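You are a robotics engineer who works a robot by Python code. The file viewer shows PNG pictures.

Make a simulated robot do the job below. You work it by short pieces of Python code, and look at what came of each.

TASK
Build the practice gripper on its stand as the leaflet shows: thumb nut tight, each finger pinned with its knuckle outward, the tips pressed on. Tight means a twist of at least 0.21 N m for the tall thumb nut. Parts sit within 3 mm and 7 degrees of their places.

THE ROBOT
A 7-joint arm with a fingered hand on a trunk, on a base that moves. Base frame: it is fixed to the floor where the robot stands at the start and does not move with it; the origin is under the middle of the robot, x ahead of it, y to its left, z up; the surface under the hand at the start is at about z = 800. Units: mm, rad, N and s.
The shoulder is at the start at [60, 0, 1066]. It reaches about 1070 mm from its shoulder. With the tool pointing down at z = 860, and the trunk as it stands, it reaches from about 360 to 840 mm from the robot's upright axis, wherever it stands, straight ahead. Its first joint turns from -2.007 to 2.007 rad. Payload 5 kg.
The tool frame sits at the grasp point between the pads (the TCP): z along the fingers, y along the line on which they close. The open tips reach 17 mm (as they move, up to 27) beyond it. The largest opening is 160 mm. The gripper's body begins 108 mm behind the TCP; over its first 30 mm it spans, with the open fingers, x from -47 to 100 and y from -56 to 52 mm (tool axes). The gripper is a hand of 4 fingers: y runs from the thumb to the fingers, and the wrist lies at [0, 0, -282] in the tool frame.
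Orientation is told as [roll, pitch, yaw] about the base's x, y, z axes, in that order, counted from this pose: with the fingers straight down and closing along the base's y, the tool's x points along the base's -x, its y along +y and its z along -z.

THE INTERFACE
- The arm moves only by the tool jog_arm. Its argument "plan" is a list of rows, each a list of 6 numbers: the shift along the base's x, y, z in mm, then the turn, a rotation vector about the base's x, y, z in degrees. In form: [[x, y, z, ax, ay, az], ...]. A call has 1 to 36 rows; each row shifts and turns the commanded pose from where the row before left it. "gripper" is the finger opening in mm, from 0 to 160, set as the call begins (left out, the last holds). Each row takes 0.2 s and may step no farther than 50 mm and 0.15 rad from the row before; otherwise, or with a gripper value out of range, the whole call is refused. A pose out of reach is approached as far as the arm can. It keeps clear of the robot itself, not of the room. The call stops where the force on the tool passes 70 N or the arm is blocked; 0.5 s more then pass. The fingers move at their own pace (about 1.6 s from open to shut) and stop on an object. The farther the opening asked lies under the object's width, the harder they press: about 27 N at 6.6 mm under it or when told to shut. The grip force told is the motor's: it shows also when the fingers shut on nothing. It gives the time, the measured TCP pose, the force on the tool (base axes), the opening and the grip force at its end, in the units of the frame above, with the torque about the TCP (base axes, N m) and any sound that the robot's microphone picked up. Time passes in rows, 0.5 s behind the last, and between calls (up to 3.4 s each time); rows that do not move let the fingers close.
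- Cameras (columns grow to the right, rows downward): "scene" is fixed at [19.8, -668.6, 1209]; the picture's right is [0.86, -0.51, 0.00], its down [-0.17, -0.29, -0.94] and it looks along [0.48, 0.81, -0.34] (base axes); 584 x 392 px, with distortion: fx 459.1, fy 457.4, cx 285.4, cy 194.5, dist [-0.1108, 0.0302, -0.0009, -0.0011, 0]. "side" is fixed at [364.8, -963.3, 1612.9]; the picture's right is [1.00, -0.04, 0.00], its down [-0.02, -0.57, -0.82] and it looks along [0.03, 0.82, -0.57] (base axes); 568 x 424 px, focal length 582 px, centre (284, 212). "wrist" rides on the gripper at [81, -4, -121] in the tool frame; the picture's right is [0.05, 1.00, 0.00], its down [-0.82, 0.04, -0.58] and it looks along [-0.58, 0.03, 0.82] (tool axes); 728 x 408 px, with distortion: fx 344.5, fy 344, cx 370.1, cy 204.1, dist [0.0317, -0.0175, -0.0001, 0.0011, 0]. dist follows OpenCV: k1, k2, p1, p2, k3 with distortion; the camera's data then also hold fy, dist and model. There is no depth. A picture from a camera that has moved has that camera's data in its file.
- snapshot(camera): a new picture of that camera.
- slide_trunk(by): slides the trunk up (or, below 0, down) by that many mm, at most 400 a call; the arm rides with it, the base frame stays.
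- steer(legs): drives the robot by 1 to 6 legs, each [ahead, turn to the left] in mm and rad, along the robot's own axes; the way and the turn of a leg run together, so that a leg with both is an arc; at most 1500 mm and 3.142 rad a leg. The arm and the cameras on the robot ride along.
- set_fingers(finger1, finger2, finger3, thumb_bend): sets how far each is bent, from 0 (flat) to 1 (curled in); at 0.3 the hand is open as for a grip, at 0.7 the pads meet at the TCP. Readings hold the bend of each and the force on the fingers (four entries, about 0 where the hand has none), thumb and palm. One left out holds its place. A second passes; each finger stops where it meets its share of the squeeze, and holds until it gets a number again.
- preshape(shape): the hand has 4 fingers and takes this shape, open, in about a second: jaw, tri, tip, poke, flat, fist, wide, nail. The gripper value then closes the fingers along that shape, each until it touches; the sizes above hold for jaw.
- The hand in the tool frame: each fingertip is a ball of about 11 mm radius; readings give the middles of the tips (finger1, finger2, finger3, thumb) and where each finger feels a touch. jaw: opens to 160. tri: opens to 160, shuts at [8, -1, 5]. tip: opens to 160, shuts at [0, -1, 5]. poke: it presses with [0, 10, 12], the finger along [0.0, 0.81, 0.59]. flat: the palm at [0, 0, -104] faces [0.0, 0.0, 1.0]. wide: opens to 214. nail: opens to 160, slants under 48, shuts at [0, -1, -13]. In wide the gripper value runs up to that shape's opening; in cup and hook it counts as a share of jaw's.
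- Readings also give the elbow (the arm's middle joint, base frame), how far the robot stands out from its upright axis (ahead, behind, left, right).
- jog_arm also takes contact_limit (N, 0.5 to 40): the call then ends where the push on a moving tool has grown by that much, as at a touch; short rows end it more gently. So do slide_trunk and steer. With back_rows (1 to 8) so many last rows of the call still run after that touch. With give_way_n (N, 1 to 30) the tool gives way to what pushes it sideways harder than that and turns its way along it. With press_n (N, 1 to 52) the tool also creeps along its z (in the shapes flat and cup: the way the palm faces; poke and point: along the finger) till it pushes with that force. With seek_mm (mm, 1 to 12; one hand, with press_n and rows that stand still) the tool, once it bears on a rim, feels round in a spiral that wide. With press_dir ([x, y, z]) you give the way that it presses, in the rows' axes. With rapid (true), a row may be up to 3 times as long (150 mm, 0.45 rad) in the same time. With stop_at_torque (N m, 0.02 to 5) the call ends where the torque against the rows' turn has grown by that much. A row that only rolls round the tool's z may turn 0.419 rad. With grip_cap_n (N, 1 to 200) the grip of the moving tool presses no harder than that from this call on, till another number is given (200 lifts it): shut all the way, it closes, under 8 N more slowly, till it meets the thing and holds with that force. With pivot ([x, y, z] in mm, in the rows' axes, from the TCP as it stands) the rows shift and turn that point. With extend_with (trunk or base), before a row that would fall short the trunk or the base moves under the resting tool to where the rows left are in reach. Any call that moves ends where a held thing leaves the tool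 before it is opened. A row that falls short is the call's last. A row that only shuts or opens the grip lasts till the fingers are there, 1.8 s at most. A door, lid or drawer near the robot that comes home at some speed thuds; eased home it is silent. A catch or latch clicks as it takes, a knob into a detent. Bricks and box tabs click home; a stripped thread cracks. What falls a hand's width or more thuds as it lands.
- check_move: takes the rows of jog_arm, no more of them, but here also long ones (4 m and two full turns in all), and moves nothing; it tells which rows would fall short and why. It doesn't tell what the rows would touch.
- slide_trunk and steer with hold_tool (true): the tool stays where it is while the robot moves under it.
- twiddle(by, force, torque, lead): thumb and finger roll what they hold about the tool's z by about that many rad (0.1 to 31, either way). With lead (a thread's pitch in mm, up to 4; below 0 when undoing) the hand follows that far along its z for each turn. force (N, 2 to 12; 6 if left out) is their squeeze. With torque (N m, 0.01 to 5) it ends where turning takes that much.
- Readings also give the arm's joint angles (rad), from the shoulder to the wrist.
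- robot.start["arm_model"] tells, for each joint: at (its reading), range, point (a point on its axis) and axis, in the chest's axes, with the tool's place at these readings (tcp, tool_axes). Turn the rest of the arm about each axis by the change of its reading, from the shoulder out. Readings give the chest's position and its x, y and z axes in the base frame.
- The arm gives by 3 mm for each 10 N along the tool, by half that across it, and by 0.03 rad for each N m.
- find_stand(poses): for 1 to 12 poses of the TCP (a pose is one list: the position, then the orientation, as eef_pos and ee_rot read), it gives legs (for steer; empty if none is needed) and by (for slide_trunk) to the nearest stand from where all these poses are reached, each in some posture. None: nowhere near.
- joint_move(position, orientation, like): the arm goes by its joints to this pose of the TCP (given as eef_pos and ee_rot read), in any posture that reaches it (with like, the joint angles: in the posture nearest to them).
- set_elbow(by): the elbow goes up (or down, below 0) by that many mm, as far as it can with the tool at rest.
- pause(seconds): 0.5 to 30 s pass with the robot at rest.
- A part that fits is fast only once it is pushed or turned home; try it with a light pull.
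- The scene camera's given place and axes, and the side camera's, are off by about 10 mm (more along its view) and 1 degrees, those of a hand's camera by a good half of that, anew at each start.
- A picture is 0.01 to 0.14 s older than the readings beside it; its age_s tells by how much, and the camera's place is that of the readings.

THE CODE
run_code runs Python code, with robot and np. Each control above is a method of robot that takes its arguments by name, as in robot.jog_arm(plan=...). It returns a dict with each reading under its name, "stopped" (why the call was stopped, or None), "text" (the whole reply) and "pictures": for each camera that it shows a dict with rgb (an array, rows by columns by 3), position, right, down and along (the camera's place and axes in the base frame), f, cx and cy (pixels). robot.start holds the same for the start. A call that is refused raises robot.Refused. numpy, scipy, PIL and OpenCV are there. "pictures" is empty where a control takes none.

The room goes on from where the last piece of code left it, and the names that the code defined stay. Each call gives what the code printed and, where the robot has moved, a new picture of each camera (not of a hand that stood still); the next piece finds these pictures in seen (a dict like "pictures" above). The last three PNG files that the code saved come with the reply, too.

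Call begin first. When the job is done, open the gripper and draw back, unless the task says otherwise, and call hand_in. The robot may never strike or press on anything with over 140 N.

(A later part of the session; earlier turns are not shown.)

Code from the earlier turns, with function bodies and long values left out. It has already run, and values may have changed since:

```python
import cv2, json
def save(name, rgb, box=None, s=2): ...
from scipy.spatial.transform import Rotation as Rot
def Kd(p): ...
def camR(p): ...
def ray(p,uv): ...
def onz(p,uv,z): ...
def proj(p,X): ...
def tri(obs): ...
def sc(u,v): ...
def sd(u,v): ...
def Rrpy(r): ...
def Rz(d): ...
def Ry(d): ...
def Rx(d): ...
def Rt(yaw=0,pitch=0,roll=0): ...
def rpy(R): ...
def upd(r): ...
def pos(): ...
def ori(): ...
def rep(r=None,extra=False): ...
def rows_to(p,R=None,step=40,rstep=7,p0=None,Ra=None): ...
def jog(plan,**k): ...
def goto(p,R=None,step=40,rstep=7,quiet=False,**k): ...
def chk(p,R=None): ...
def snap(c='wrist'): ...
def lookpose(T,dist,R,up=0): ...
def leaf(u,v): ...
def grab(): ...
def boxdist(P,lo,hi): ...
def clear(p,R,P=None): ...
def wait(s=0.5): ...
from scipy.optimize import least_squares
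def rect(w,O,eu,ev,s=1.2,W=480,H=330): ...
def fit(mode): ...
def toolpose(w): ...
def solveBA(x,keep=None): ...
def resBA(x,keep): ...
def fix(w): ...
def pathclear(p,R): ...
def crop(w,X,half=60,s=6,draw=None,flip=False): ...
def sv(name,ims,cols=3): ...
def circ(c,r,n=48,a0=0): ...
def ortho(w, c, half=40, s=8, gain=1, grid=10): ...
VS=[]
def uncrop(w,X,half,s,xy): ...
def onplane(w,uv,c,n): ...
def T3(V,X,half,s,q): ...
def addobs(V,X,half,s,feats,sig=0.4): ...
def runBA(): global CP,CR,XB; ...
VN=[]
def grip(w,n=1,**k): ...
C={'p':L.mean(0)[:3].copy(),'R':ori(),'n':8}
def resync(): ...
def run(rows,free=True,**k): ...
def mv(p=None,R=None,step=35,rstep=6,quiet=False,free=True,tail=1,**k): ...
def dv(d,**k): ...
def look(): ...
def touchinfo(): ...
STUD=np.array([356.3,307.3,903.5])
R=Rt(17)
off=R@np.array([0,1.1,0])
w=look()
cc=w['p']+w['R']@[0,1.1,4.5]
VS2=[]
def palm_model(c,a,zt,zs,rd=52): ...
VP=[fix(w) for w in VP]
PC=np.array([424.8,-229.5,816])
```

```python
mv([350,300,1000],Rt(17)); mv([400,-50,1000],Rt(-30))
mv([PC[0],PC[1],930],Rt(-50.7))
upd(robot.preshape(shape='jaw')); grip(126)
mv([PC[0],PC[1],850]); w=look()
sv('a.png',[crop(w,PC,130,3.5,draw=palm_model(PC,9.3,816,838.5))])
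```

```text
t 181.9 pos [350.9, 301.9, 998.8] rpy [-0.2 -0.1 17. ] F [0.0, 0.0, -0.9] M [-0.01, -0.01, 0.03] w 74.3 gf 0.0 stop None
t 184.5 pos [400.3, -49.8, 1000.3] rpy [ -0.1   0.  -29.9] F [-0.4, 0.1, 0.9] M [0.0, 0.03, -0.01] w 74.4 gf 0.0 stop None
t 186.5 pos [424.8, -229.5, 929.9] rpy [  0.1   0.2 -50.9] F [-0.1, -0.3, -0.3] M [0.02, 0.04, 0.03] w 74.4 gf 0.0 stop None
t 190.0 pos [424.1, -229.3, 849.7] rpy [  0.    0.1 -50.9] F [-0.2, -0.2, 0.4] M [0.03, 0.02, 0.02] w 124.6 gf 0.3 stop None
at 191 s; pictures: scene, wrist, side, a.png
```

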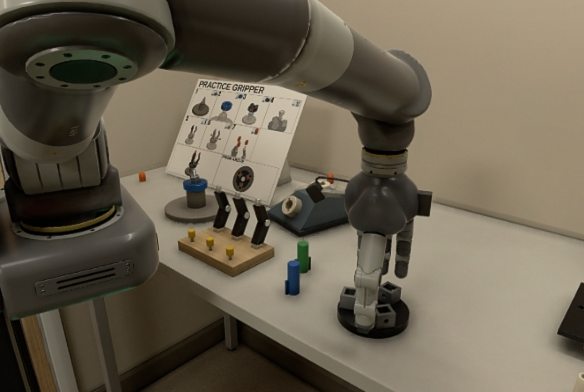

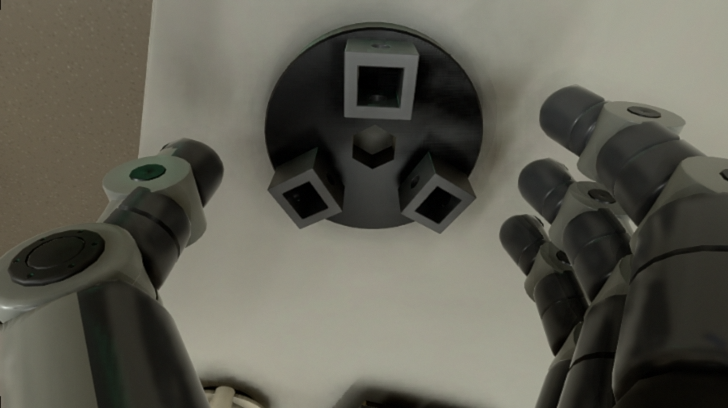

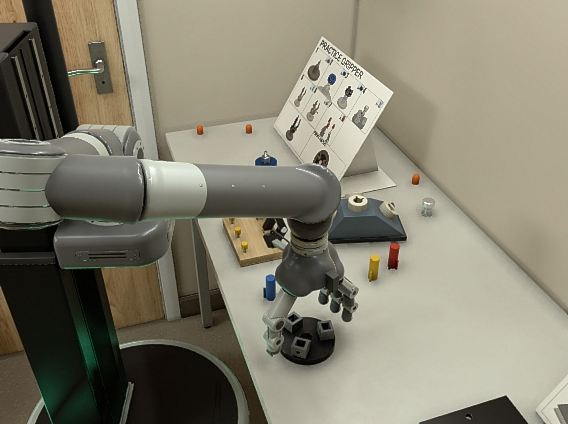

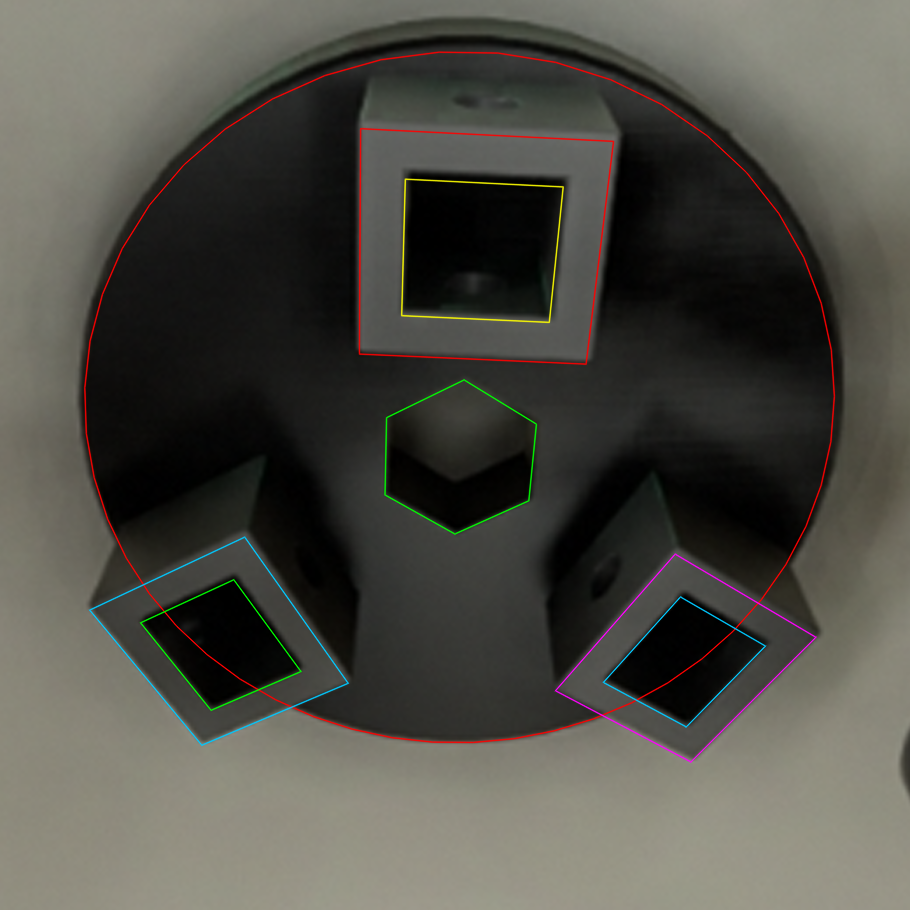

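```python
mv([PC[0],PC[1],826],step=8)
r=dv([0,0,-10],step=1,contact_limit=3,tail=0); touchinfo()
C['p'][:2]=PC[:2]; C['n']=3
r=run([[0]*6]*5,gripper=0,grip_cap_n=20); rep(); touchinfo()
dv([0,0,16],step=4); wait(1); rep(); touchinfo()
w=look()
cc=w['p']+w['R']@[0,0,3.5]
sv('a.png',[crop(w,cc,150,3,draw=palm_model(cc,9.3,cc[2],cc[2]+22.5)),crop(snap('scene'),cc,56.25,8)],2)
```

```text
t 191.7 pos [423.6, -228.1, 825.2] rpy [  0.    0.1 -50.9] F [-0.7, -0.4, -0.2] M [-0.03, 0.01, 0.0] w 124.6 gf 0.0 stop None
t 194.2 pos [425.2, -229.6, 816.7] rpy [  0.1   0.1 -50.9] F [0.5, 0.3, 1.2] M [0.07, -0.04, 0.01] w 125.8 gf 0.0 stop stopped in row 10: the force on the tool changed by as much as was asked; the commanded pose now lies on the row's line, as far along as the tool got
['width: 125.8', 'finger_force: 0.0', 'finger forces: [0.8, 0.0, 0.0, 0.0, 0.1, 0.0]', 'fingertips: [[29.7, 73.5, 6.8], [-0.3, 74.1, 5.7], [-29.8, 74.1, 5.8], [-0.1, -75.1, 4.5]]', 'touch: [[30.2, 79.6, 18.4], -, -, -]', "stopped in row 10: the force on the tool changed by as much as was asked; the commanded pose now lies on the row's line, as far along as the tool got"]
t 196.1 pos [425.4, -230.0, 818.6] rpy [  0.3   0.1 -50.9] F [0.7, 1.9, 3.1] M [0.15, -0.23, 0.0] w 94.9 gf 2.8 stop None
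['mean force: [0.45, 0.3, 1.55]', 'width: 94.9', 'finger_force: 2.8', 'finger forces: [2.5, 0.1, 2.8, 0.0, 0.9, 0.1]', 'fingertips: [[30.1, 51.4, 7.3], [0.2, 62.2, 6.0], [-30.2, 52.1, 7.5], [-0.6, -67.5, 4.4]]', 'touch: [[30.4, 50.7, 15.9], -, [-29.0, 51.1, 15.4], [0.6, -56.4, 4.0]]']
t 197.2 pos [425.4, -230.6, 834.1] rpy [ -0.1   0.  -50.9] F [0.3, -0.1, -2.7] M [0.01, -0.03, 0.0] w 91.0 gf 19.6 stop None
t 198.2 pos [425.6, -230.5, 834.0] rpy [ -0.1   0.  -50.9] F [0.0, -0.3, -1.7] M [0.01, 0.04, -0.01] w 91.0 gf 20.0 stop None
['mean force: [0.03, -0.08, -2.06]', 'width: 91.0', 'finger_force: 20.0', 'finger forces: [7.2, 7.4, 6.6, 0.1, 21.7, 0.1]', 'fingertips: [[29.5, 52.7, 5.7], [-0.1, 60.2, 5.7], [-29.9, 51.4, 6.3], [0.7, -63.1, 4.0]]', 'touch: [[27.4, 45.5, 5.5], [0.4, 51.8, 5.9], [-26.4, 45.2, 5.6], [0.5, -54.0, 4.0]]']
at 199 s; pictures: scene, wrist, side, a.png
```

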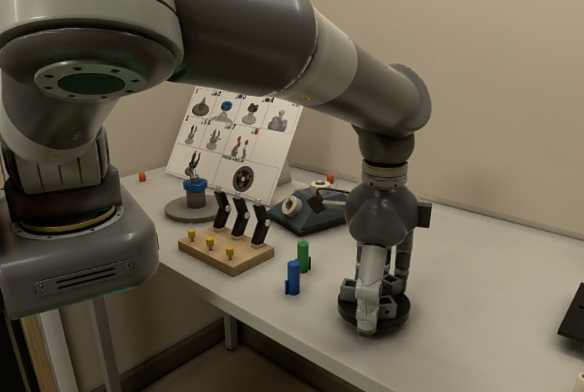

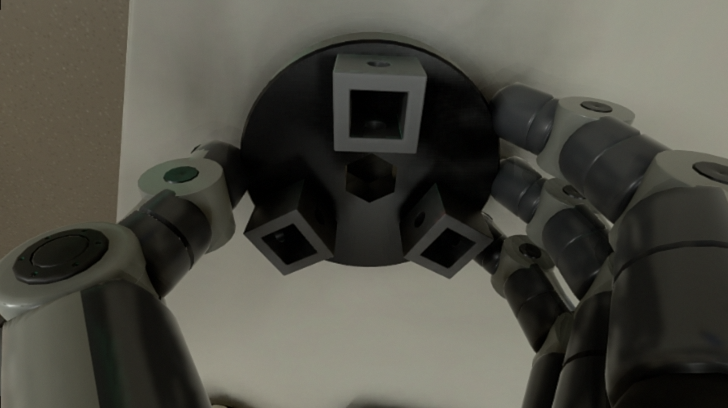

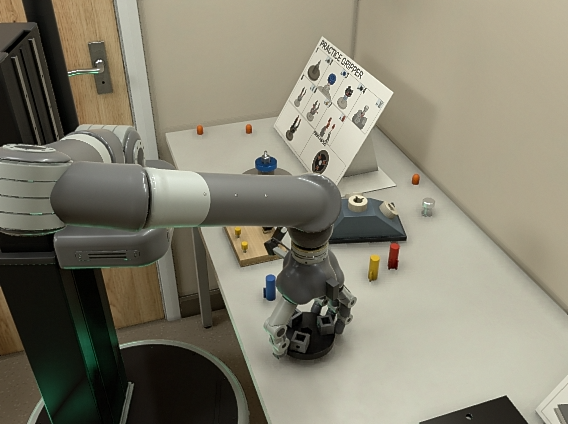

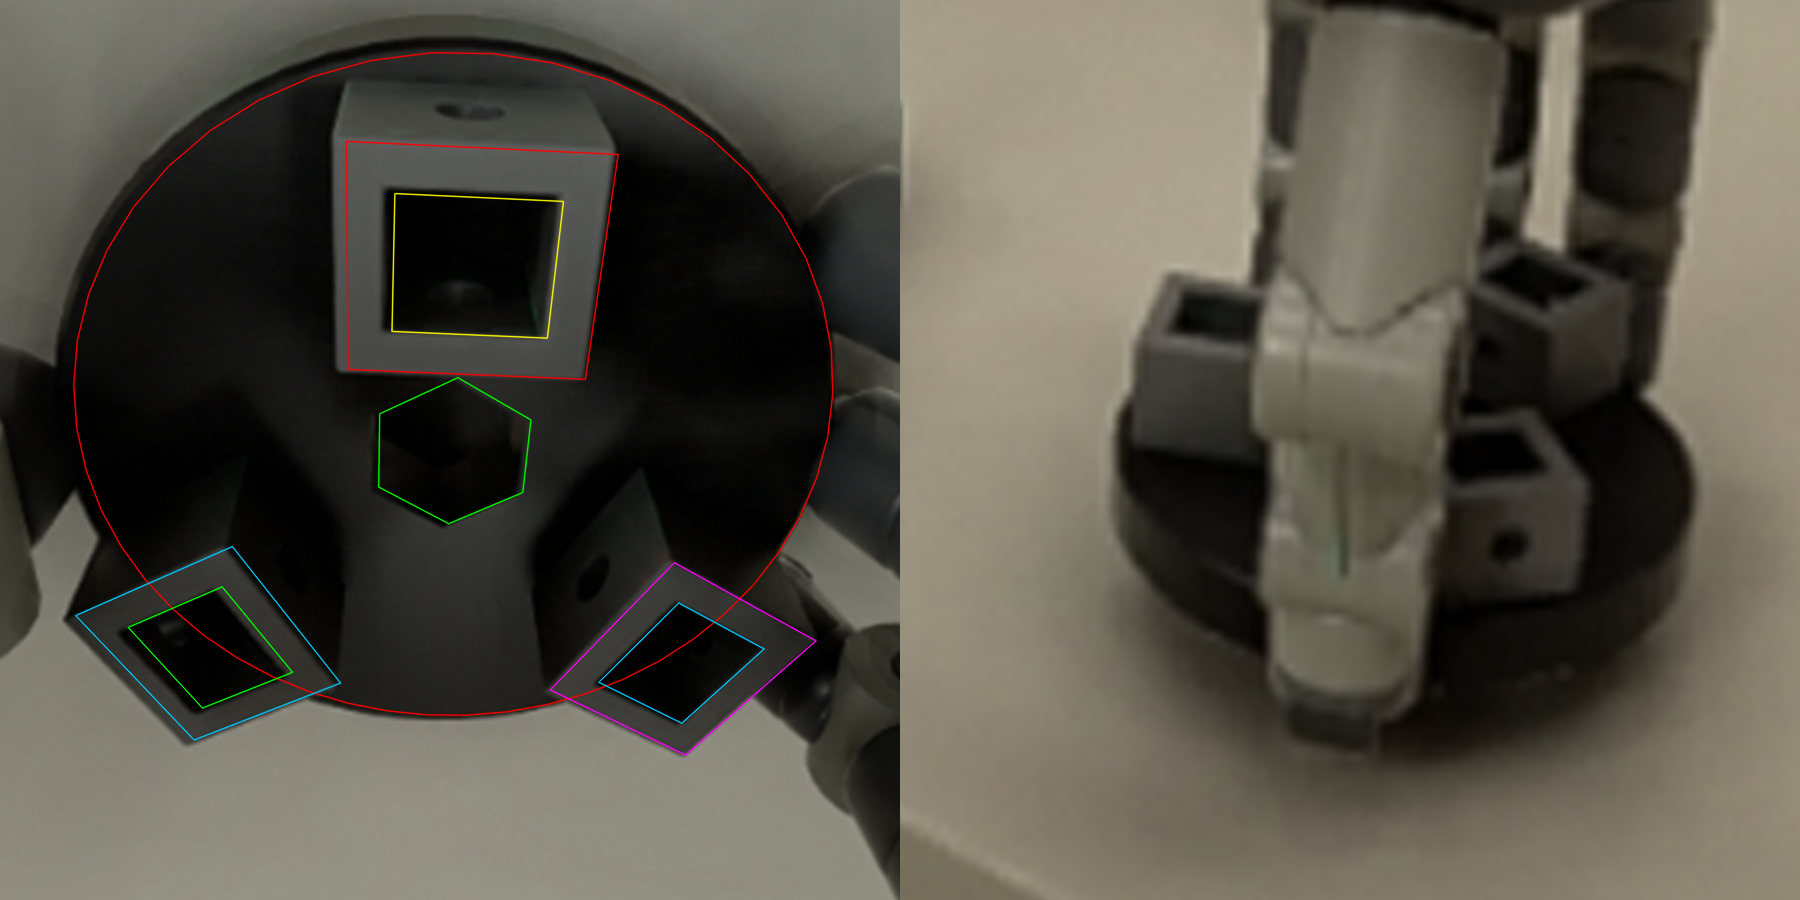

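```python
from scipy.ndimage import map_coordinates
def gray(w,gam=0.6):
    return cv2.GaussianBlur((w['rgb'].astype(np.float32).mean(2)/255)**gam,(0,0),0.6)
def samples(polys,sp=2.0,trim=0.12):
    P=[];T=[]
    for Q in polys:
        Q=np.array(Q,float)
        for a,b in zip(Q[:-1],Q[1:]):
            if len(Q)>9: ts=[0.]
            else: ts=np.linspace(trim,1-trim,6)
            for t in ts: P.append(a+(b-a)*t); T.append((b-a)/np.linalg.norm(b-a))
    return np.array(P),np.array(T)
def edgefit(views,model,x0,sig,ranges=(4,2.5,1.5,1.5),thr=0.012,img=gray,verbose=True):
    # model(x,i)-> list of polylines (world) for view i
    x=np.array(x0,float); G=[img(w) for w in views]
    for rg in ranges:
        tg=[]
        for i,(w,g) in enumerate(zip(views,G)):
            P,T=samples(model(x,i)); q=proj(w,P); t=proj(w,P+T*0.2)-q; t/=np.linalg.norm(t,axis=1)[:,None]; n=np.c_[-t[:,1],t[:,0]]
            s=np.arange(-rg-.5,rg+.51,0.25)
            v=sum(map_coordinates(g,[(q[:,1]+o*t[:,1])[:,None]+n[:,1:]*s,(q[:,0]+o*t[:,0])[:,None]+n[:,:1]*s],order=3,mode='nearest') for o in(-1,0,1))/3
            d=np.abs(v[:,4:]-v[:,:-4]); ss=s[2:-2]; k=d.argmax(1); m=d.max(1)
            ok=(m>thr)&(k>0)&(k<len(ss)-1); kk=np.clip(k,1,len(ss)-2); ar=np.arange(len(k))
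            a,b,c=d[ar,kk-1],d[ar,kk],d[ar,kk+1]
            off=ss[kk]+0.25*np.clip(0.5*(a-c)/(a-2*b+c-1e-9),-1,1)
            tg.append((q+n*off[:,None],n,ok))
        def res(y):
            r=[(((proj(w,samples(model(y,i))[0])-tg[i][0])*tg[i][1]).sum(1))[tg[i][2]]/0.3 for i,w in enumerate(views)]
            return np.r_[np.concatenate(r),(y-x0)/np.array(sig)]
        s_=least_squares(res,x,loss='soft_l1'); x=s_.x
    if verbose: print('fit',x,'n',len(s_.fun)-len(x),'med px',np.median(abs(s_.fun[:-len(x)]))*0.3,'sd',np.sqrt(np.diag(np.linalg.inv(s_.jac.T@s_.jac))))
    return x
def xf(polys,p,R): return [np.array(Q)@R.T+p for Q in polys]
def RV(v): return Rot.from_rotvec(v,degrees=True).as_matrix()
def socks(r=36,hi=(7.3,8.3),ho=(12,13),z=22.5):
    return [np.array([[r+i*hr,j*ht,z] for i,j in[(1,1),(1,-1),(-1,-1),(-1,1),(1,1)]])@Rz(120*k).T for k in range(3) for hr,ht in(hi,ho)]
# dimensions from the table views
m=lambda x,i: xf(socks(x[4],x[5:7],x[7:9],0),x[:3]+(x[9+3*i:12+3*i]),Rz(x[3]))
xd=edgefit(VP,m,np.r_[424.8,-229.5,838.5,9.3,36,7.3,8.3,12,13,np.zeros(12)],np.r_[3,3,3,3,1,1,1,1,1,np.ones(12)*.3])
SK=lambda: socks(xd[4],xd[5:7],xd[7:9],0)
m=lambda x,i: xf(SK(),x[:3],RV([x[3],x[4],0])@Rz(x[5]))
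x=edgefit([w],m,np.r_[cc+[0,0,22.5],0,0,9.3],[3,3,3,5,5,5])
Rp=RV([x[3],x[4],0])@Rz(x[5]); PH_R=w['R'].T@Rp; PH_p=w['R'].T@(x[:3]-w['p'])
print('top centre in tool',PH_p,'bottom centre',PH_p+PH_R@[0,0,-36.5],'axis',PH_R[:,2])
sv('a.png',[crop(w,cc,150,3,draw=m(x,0))])
```

```text
fit [ 424.49 -229.54  838.8     9.3    35.97    7.27    8.24   12.37   13.34    0.11   -0.17   -0.69   -0.18    0.11    0.4    -0.23   -0.16    0.03    0.35
    0.25    0.01] n 556 med px 0.12099970535434715 sd [0.2  0.22 0.59 0.02 0.09 0.03 0.03 0.04 0.04 0.28 0.19 0.27 0.21 0.22 0.26 0.29 0.19 0.22 0.24 0.27 0.22]
fit [ 423.74 -230.19  853.89   -0.07    0.75    9.42] n 143 med px 0.2749886786588224 sd [0.05 0.05 0.09 0.1  0.08 0.04]
top centre in tool [  0.95  -0.78 -20.62] bottom centre [ 1.2  -1.15 15.88] axis [-0.01  0.01 -1.  ]
at 199 s; pictures: a.png
```

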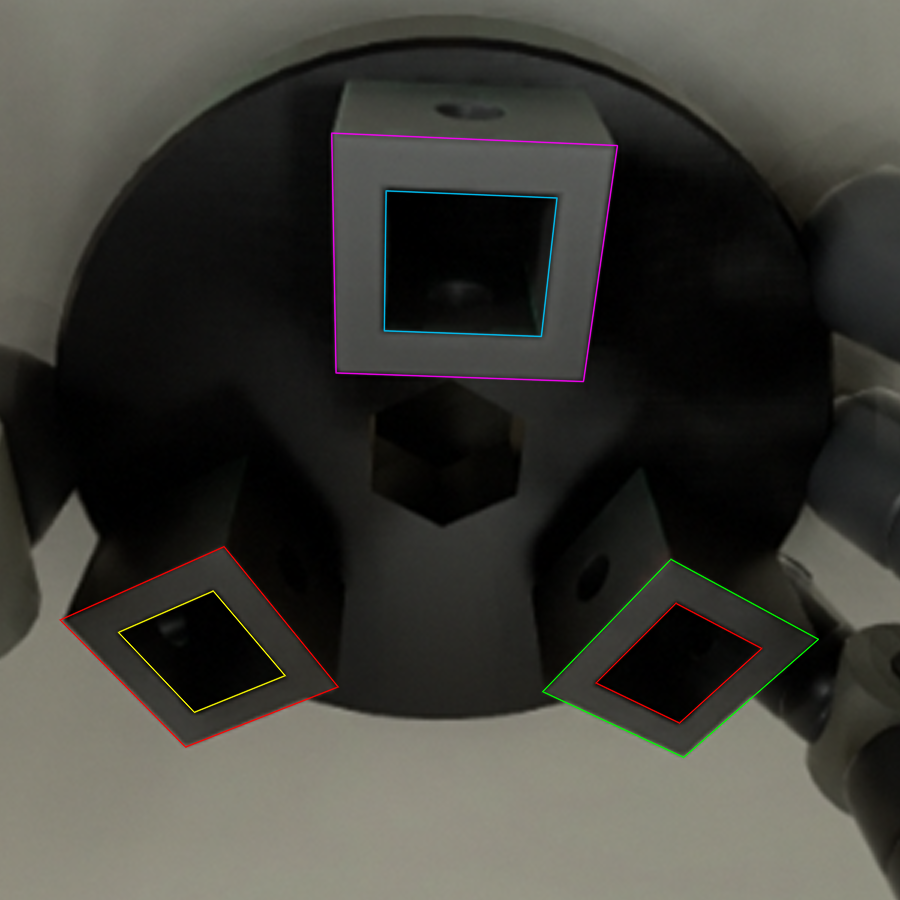

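```python
VS=[fix(v) for v in VS]
Vh=[VS[0],VS[2],VS[3],VS2[1]]
m=lambda x,i:[circ(x[:3]+x[6+3*i:9+3*i],x[4],6,x[3]),circ(x[:3]+x[6+3*i:9+3*i]+[0,0,x[5]],3.2,24)]
xh=edgefit(Vh,m,np.r_[356.3,307.3,889.5,17,9.4,14,np.zeros(12)],np.r_[2,2,2,3,1,2,np.ones(12)*.5],ranges=(2,1.5,1.2))
sv('b.png',[crop(v,STUD-[0,0,10],30,7,draw=m(xh,i)) for i,v in enumerate(Vh)],4)
HEXA=xh[3]
Rw=Rz(HEXA+60)@PH_R.T   # tool orientation that makes the palm level and aligned
print(np.degrees(rpy(Rw)))
def palm_tcp(zb): return np.r_[STUD[:2],zb]-Rw@(PH_p+PH_R@[0,0,-36.5])
mv([425,-230,985],step=20)
mv([400,100,985],Rt(-10),step=22,rstep=4)
mv(palm_tcp(965),Rw,step=22,rstep=4)
mv(palm_tcp(912),step=10); touchinfo()
w=look()
m=lambda x,i: xf(SK(),x[:3],RV([x[3],x[4],0])@Rz(x[5]))
x=edgefit([w],m,np.r_[w['p']+w['R']@PH_p,0,0,HEXA+60],[3,3,3,5,5,5])
sv('a.png',[crop(w,w['p'],150,3,draw=m(x,0)+[circ(STUD,3.5)]),crop(snap('scene'),w['p'],56.25,8)],2)
```

```text
fit [357.52 305.49 883.08  16.9    9.9   14.92  -0.53  -0.44   2.77   0.06  -0.41   0.06  -0.1    0.3   -0.94   1.39   0.39  -0.26] n 222 med px 0.19002537464077654 sd [0.42 0.51 1.32 0.51 0.07 0.14 0.44 0.62 1.2  0.35 0.45 0.47 0.36 0.42 1.01 0.46 0.4  0.53]
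[ 0.58 -0.4  16.59]
t 200.7 pos [423.6, -230.5, 987.3] rpy [  0.1  -0.1 -50.9] F [-0.5, -0.9, -1.9] M [-0.04, 0.0, 0.0] w 91.2 gf 20.0 stop None
t 204.3 pos [400.9, 98.0, 984.5] rpy [-0.2 -0.1 -9.5] F [-0.5, -0.6, -2.4] M [0.02, -0.03, 0.01] w 91.2 gf 19.7 stop None
t 206.8 pos [356.3, 309.1, 980.2] rpy [ 0.2 -0.2 16.7] F [-1.4, -1.1, -2.6] M [-0.01, -0.04, 0.02] w 91.2 gf 20.1 stop None
t 208.4 pos [356.5, 308.8, 928.7] rpy [ 0.2 -0.3 16.8] F [0.0, -0.7, -0.8] M [0.03, 0.0, 0.04] w 91.2 gf 20.0 stop None
['width: 91.2', 'finger_force: 20.0', 'finger forces: [7.8, 7.2, 7.3, 0.0, 21.6, 0.0]', 'fingertips: [[29.5, 52.7, 5.7], [-0.1, 60.2, 5.7], [-29.9, 51.4, 6.3], [0.7, -63.1, 4.0]]', 'touch: [[26.7, 45.4, 6.1], [1.4, 52.4, 6.3], [-25.5, 44.5, 5.3], [0.1, -53.4, 4.4]]']
fit [356.69 307.87 949.15  -0.41   0.01  77.13] n 139 med px 0.18842548907813303 sd [0.06 0.03 0.09 0.06 0.1  0.03]
at 209 s; pictures: scene, wrist, side, b.png, a.png
```

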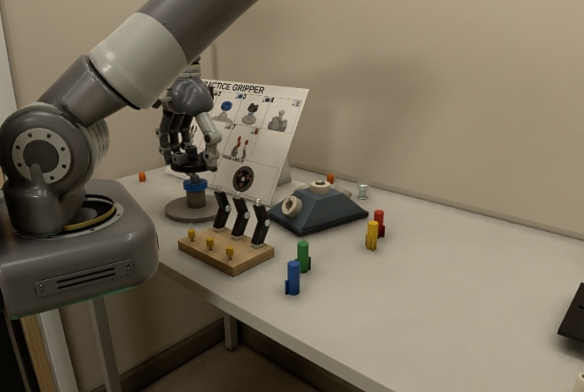

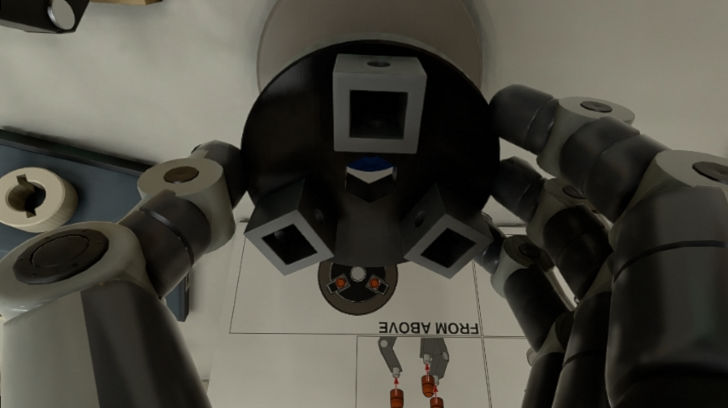

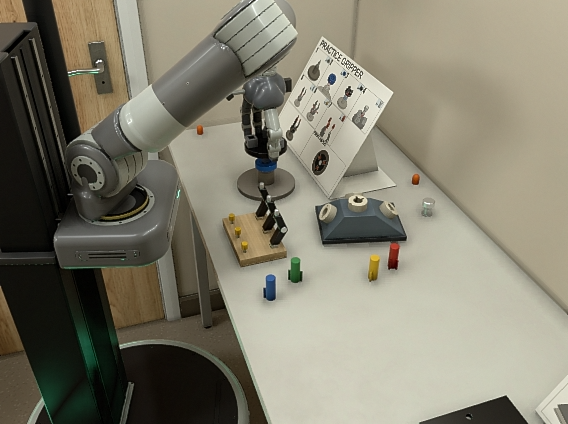

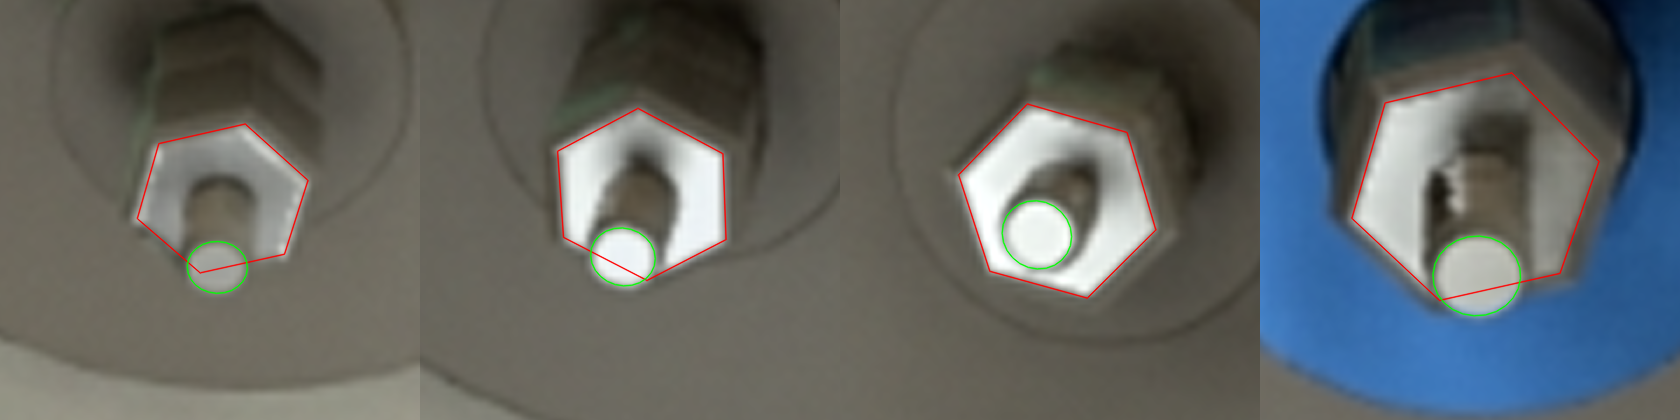

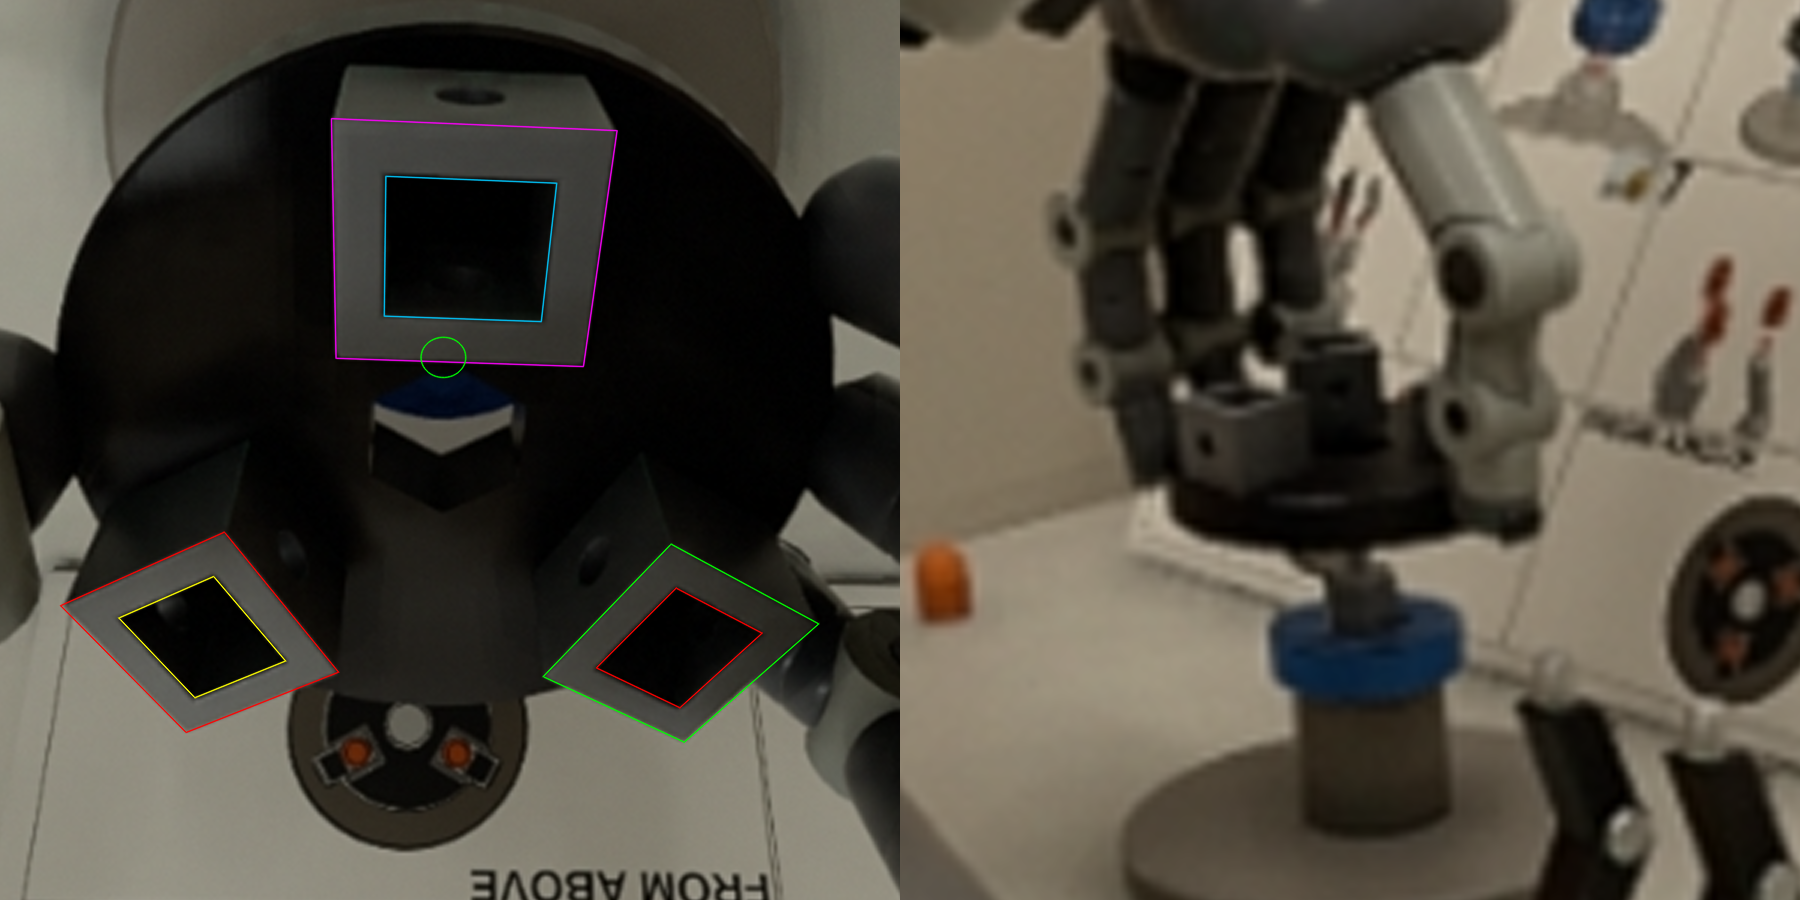

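```python
mv(palm_tcp(895),step=4,contact_limit=3,tail=0)
r=mv(palm_tcp(873),step=1,contact_limit=4,tail=0); touchinfo()
w=look()
x=edgefit([w],m,np.r_[w['p']+w['R']@PH_p,0,0,HEXA+60],[3,3,3,5,5,5])
sv('a.png',[crop(w,w['p'],150,3,draw=m(x,0)+[circ(STUD,3.5)]),crop(snap('scene'),w['p'],56.25,8)],2)
```

```text
t 210.3 pos [357.1, 308.9, 910.3] rpy [ 0.2 -0.3 16.8] F [-0.9, 0.3, -1.9] M [0.01, 0.02, -0.04] w 91.2 gf 19.3 stop None
t 215.4 pos [357.4, 308.7, 891.9] rpy [ 0.2 -0.3 16.8] F [0.4, -0.4, -0.9] M [0.01, 0.03, -0.01] w 90.6 gf 19.8 stop stopped in row 22: the force on the tool changed by as much as was asked; the commanded pose now lies on the row's line, as far along as the tool got
['width: 90.6', 'finger_force: 19.8', 'finger forces: [8.6, 6.6, 7.2, 0.1, 21.7, 0.0]', 'fingertips: [[29.5, 52.7, 5.7], [-0.1, 60.2, 5.7], [-29.9, 51.4, 6.3], [0.7, -63.1, 4.0]]', 'touch: [[27.1, 44.9, 5.5], [0.9, 52.9, 5.6], [-25.3, 44.7, 6.1], [0.1, -53.5, 3.9]]', "stopped in row 22: the force on the tool changed by as much as was asked; the commanded pose now lies on the row's line, as far along as the tool got"]
fit [356.62 307.26 913.47  -0.27   0.14  77.21] n 140 med px 0.16915365833613355 sd [0.06 0.03 0.08 0.06 0.1  0.03]
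at 216 s; pictures: scene, wrist, side, a.png
```

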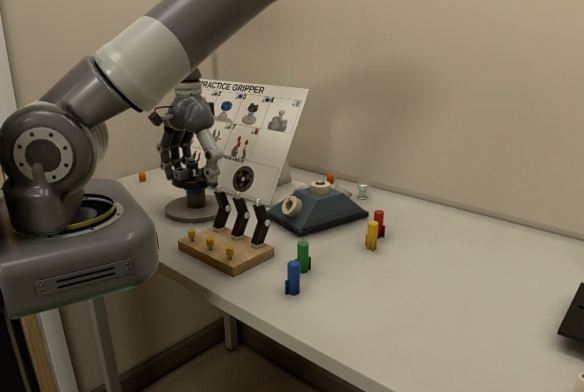

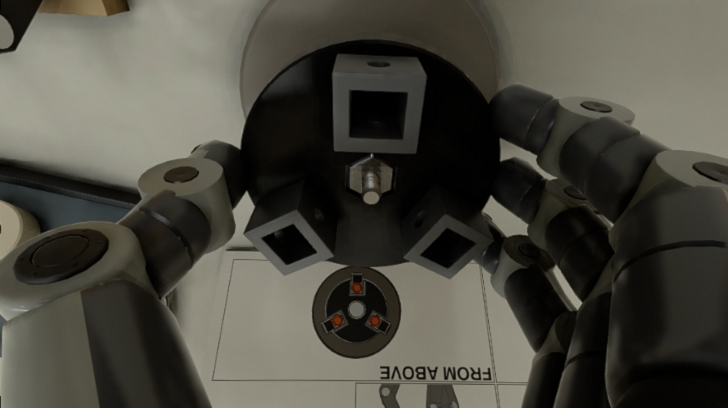

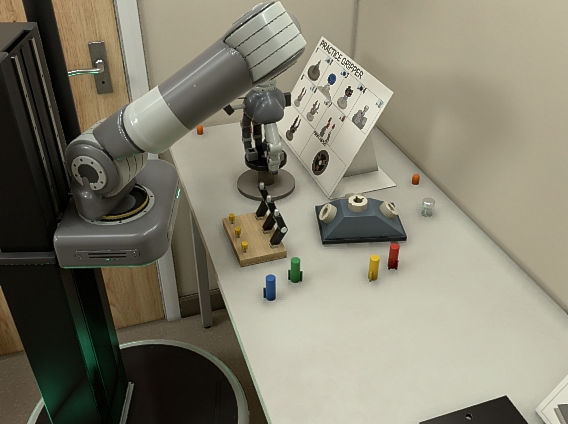

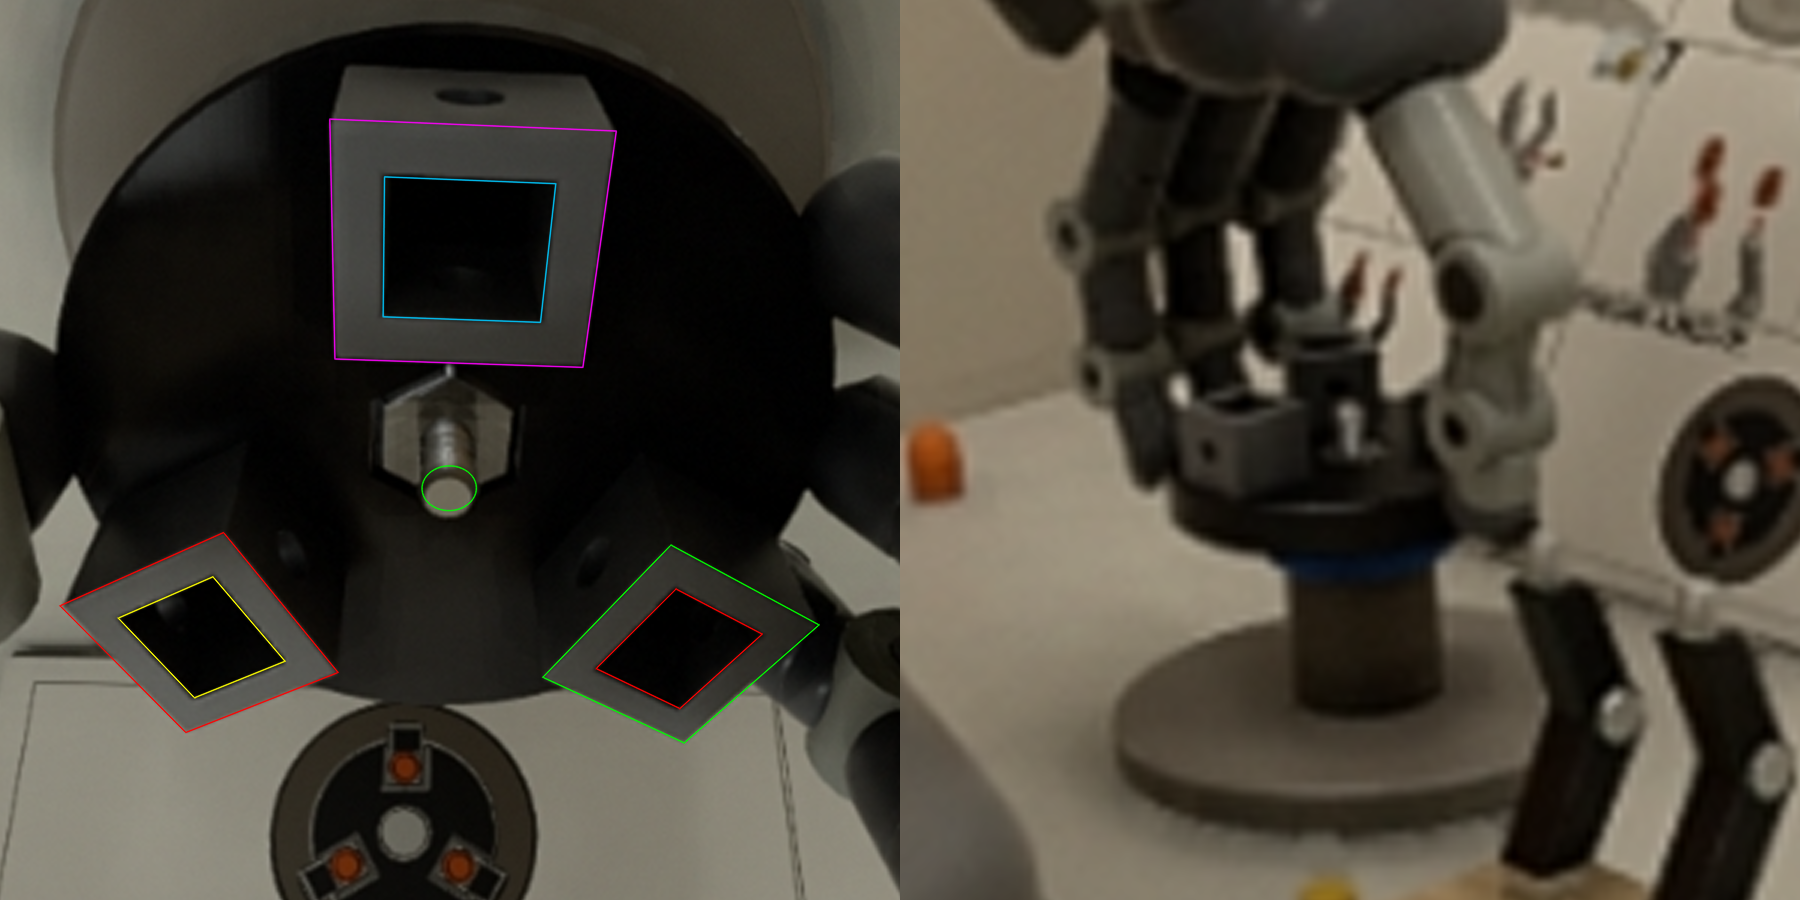

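```python
run([[0]*6]*4,gripper=125); rep()
dv([0,0,60],step=15); VA=[look()]
mv(C['p']+[0,0,0],Rt(-20)); VA.append(look())
mv(C['p']+[0,0,0],Rt(55)); VA.append(look())
m=lambda x,i: xf(SK(),x[:3]+x[6+3*i:9+3*i],RV([x[3],x[4],0])@Rz(x[5]))
xa=edgefit(VA,m,np.r_[356.4,307.3,913,0,0,77,np.zeros(9)],np.r_[3,3,3,5,5,5,np.ones(9)*.5])
mv([380,250,1010],Rt(30)); mv([560,60,1010],Rt(30))
grip(50)
mv([700,90,950],Rt(30)); VN2=[look()]
mv([730,140,910],Rt(20),step=20); VN2.append(look())
mv([735,130,910],Rt(60),step=20); VN2.append(look())
sv('a.png',[v['rgb'] for v in VN2]+[VA[0]['rgb']],2)
```

```text
t 218.0 pos [357.5, 308.8, 891.8] rpy [ 0.2 -0.3 16.8] F [0.3, 0.6, -0.2] M [0.05, 0.0, 0.0] w 123.7 gf 0.2 stop None
t 219.5 pos [356.4, 306.9, 951.5] rpy [ 0.2 -0.3 16.8] F [-0.7, 0.2, -0.5] M [-0.01, 0.0, 0.02] w 123.7 gf 0.1 stop None
t 222.0 pos [357.4, 308.8, 952.9] rpy [  0.1  -0.4 -20.4] F [-1.0, -0.4, -0.6] M [0.0, -0.01, -0.02] w 123.7 gf 0.0 stop None
t 225.4 pos [358.0, 309.3, 952.1] rpy [ 0.2 -0.1 55.2] F [-0.7, 0.7, 0.5] M [-0.01, 0.02, 0.0] w 123.7 gf 0.0 stop None
fit [357.18 307.45 913.11  -0.13   0.3   77.26  -1.2   -0.5   -0.46   0.23   0.25   0.22   0.32   0.13   0.14] n 413 med px 0.14807452221770176 sd [0.42 0.35 0.36 0.06 0.09 0.02 0.42 0.36 0.36 0.42 0.36 0.36 0.42 0.36 0.35]
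t 227.5 pos [380.8, 250.3, 1010.7] rpy [ 0.1 -0.1 29.9] F [0.5, 0.4, -0.2] M [0.0, 0.01, 0.03] w 123.7 gf 0.1 stop None
t 229.6 pos [559.0, 59.2, 1007.7] rpy [ 0.2  0.  29.9] F [-0.9, 0.8, -0.4] M [-0.02, -0.01, 0.02] w 123.7 gf 0.1 stop None
t 233.2 pos [701.6, 88.5, 950.5] rpy [ 0.  -0.1 30.1] F [-0.2, 0.0, 0.1] M [-0.02, 0.02, 0.01] w 51.0 gf 0.1 stop None
t 235.1 pos [729.6, 139.4, 910.1] rpy [-0.1  0.2 20.3] F [-0.2, 0.6, 0.2] M [-0.03, -0.01, -0.01] w 51.0 gf 0.0 stop None
t 237.3 pos [733.3, 131.1, 909.8] rpy [ 0.2 -0.2 60. ] F [-1.0, -0.2, -0.4] M [0.01, -0.02, 0.05] w 51.0 gf 0.0 stop None
at 238 s; pictures: scene, wrist, side, a.png
```

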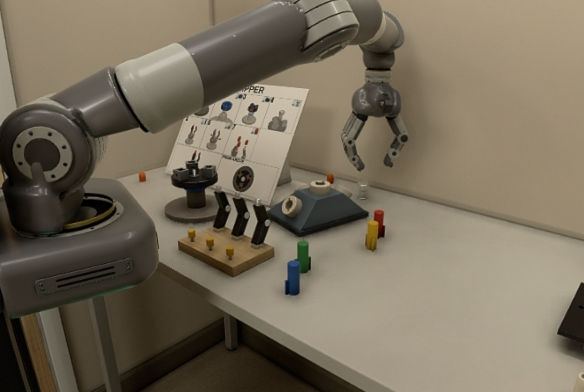

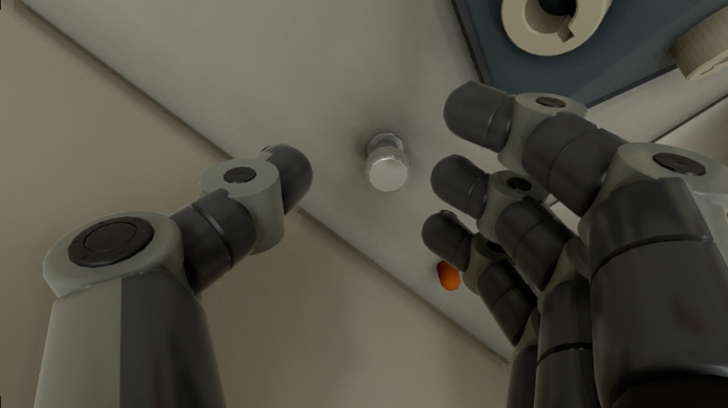

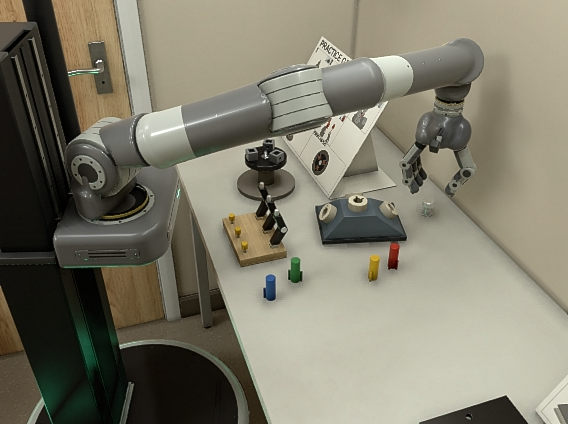

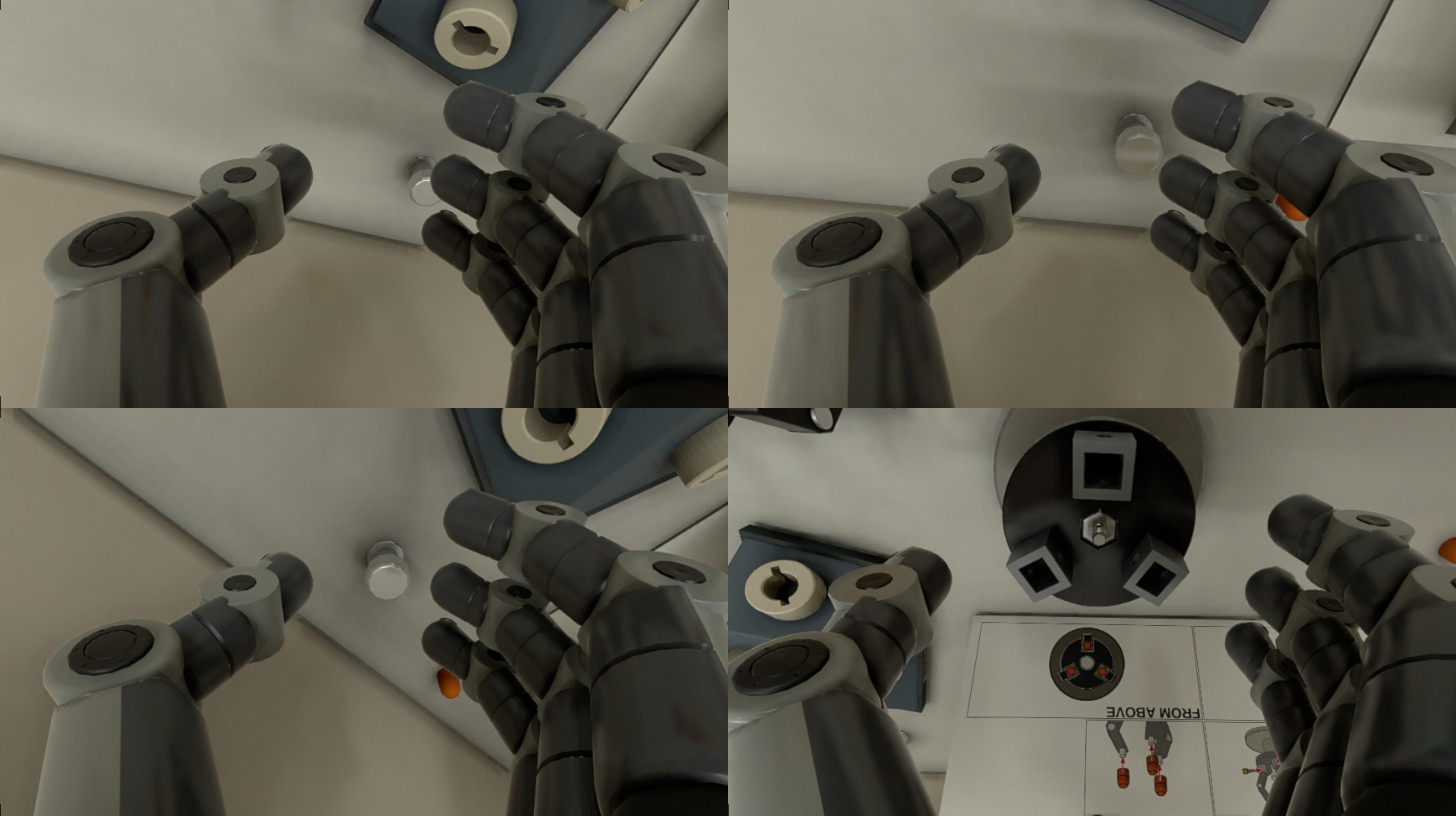

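```python
VN=[fix(v) for v in VN]
Vn=[VN[1],VN[2],VN2[1],VN2[2]]
NT=np.array([742,173,825.])
def nutm(c,zt=840,rh=13,hh=12,rf=12): 
    return [circ([c[0],c[1],zt],rh-1),circ([c[0],c[1],zt-hh],rh),circ([c[0],c[1],802],rf)]
sv('a.png',[crop(v,NT,40,8) for v in Vn],2)
```

```text
at 238 s; pictures: a.png
```

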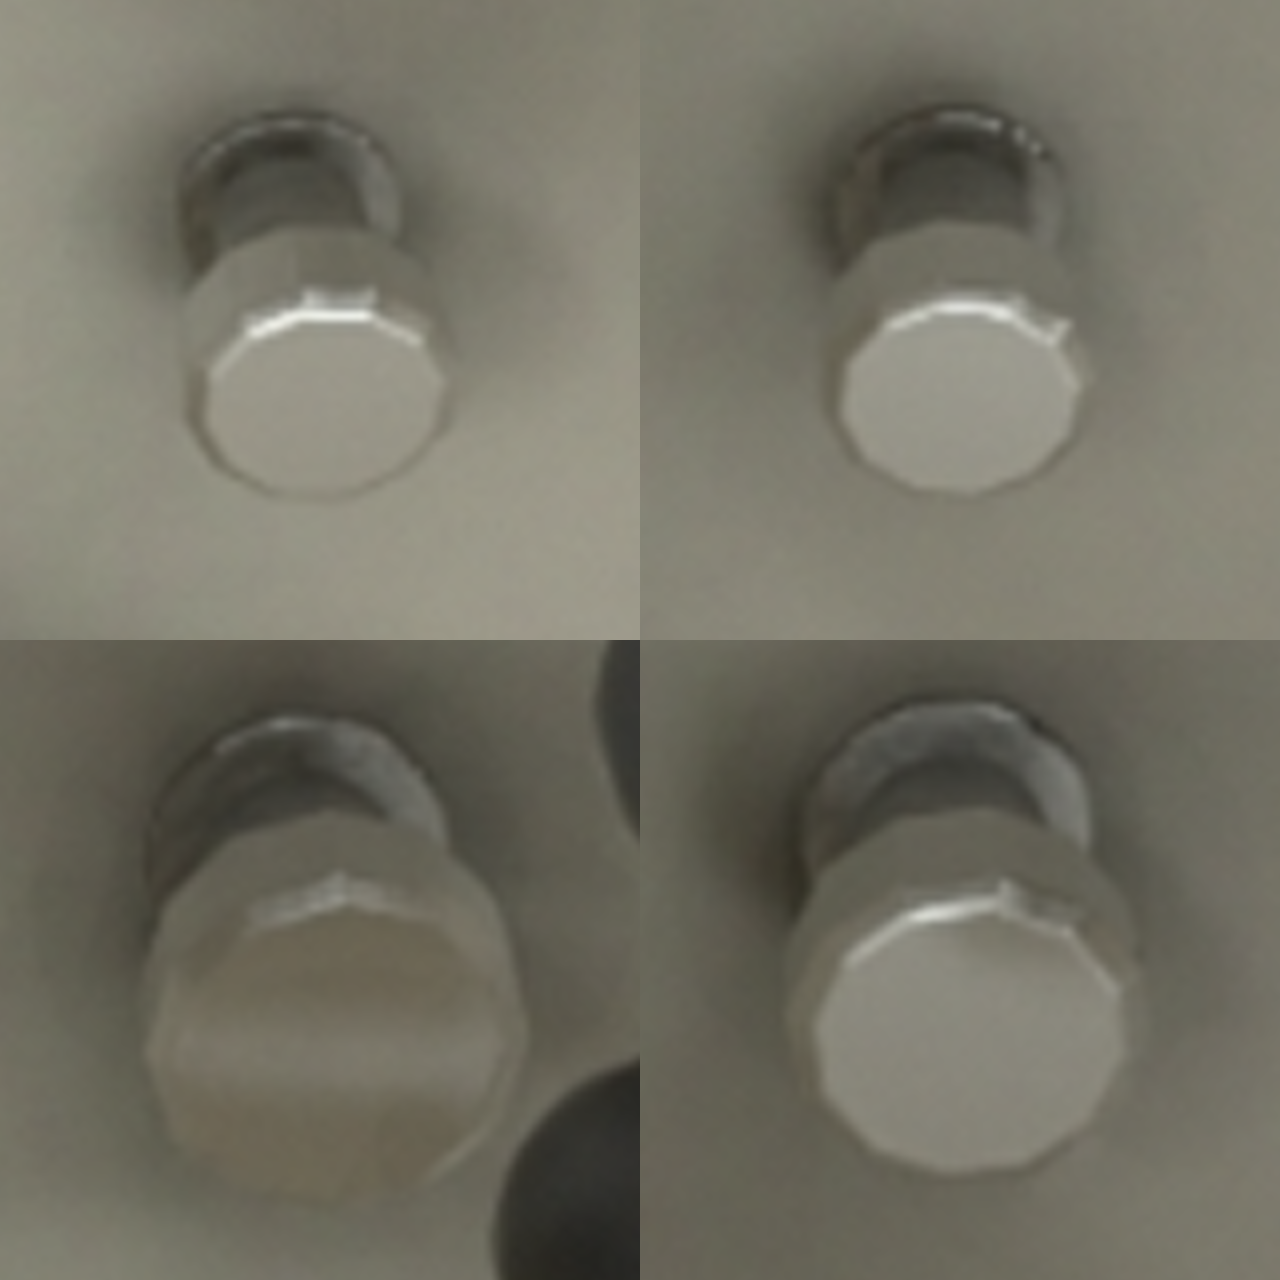

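```python
X,e=T3(Vn,NT,40,8,[(324,402),(960,398),(335,1045),(972,1037)]); print(X,e)
print([onz(v,uncrop(v,NT,40,8,q),803) for v,q in zip(Vn,[(290,208),(948,200),(297,855),(948,828)])])
NUT=X.copy()
sv('a.png',[crop(v,NT,40,6,draw=[circ(X,11.7,12,20),circ(X-[0,0,1.5],13.3,12,20),circ(X-[0,0,14],13.3,12,20),circ([X[0],X[1],802],13)]) for v in Vn],4)
# leaflet foot / strut
v=VN2[0]; print(onz(v,(610,124),803),onz(v,(686,0),803))
save('b.png',VN[2]['rgb'],(400,150,600,408),4)
save('c.png',seen['side']['rgb'],(300,80,460,240),6)
```

```text
[742.54 172.03 838.26] [array([ 0.5, -0.2]), array([ 0.3, -0.3]), array([-0.4,  0.2]), array([-0.6,  0.6])]
[array([742.07, 170.9 , 803.  ]), array([743.12, 170.06, 803.  ]), array([741.87, 172.13, 803.  ]), array([741.91, 170.79, 803.  ])]
[626.19 273.89 803.  ] [544.32 238.76 803.  ]
at 238 s; pictures: a.png, b.png, c.png
```

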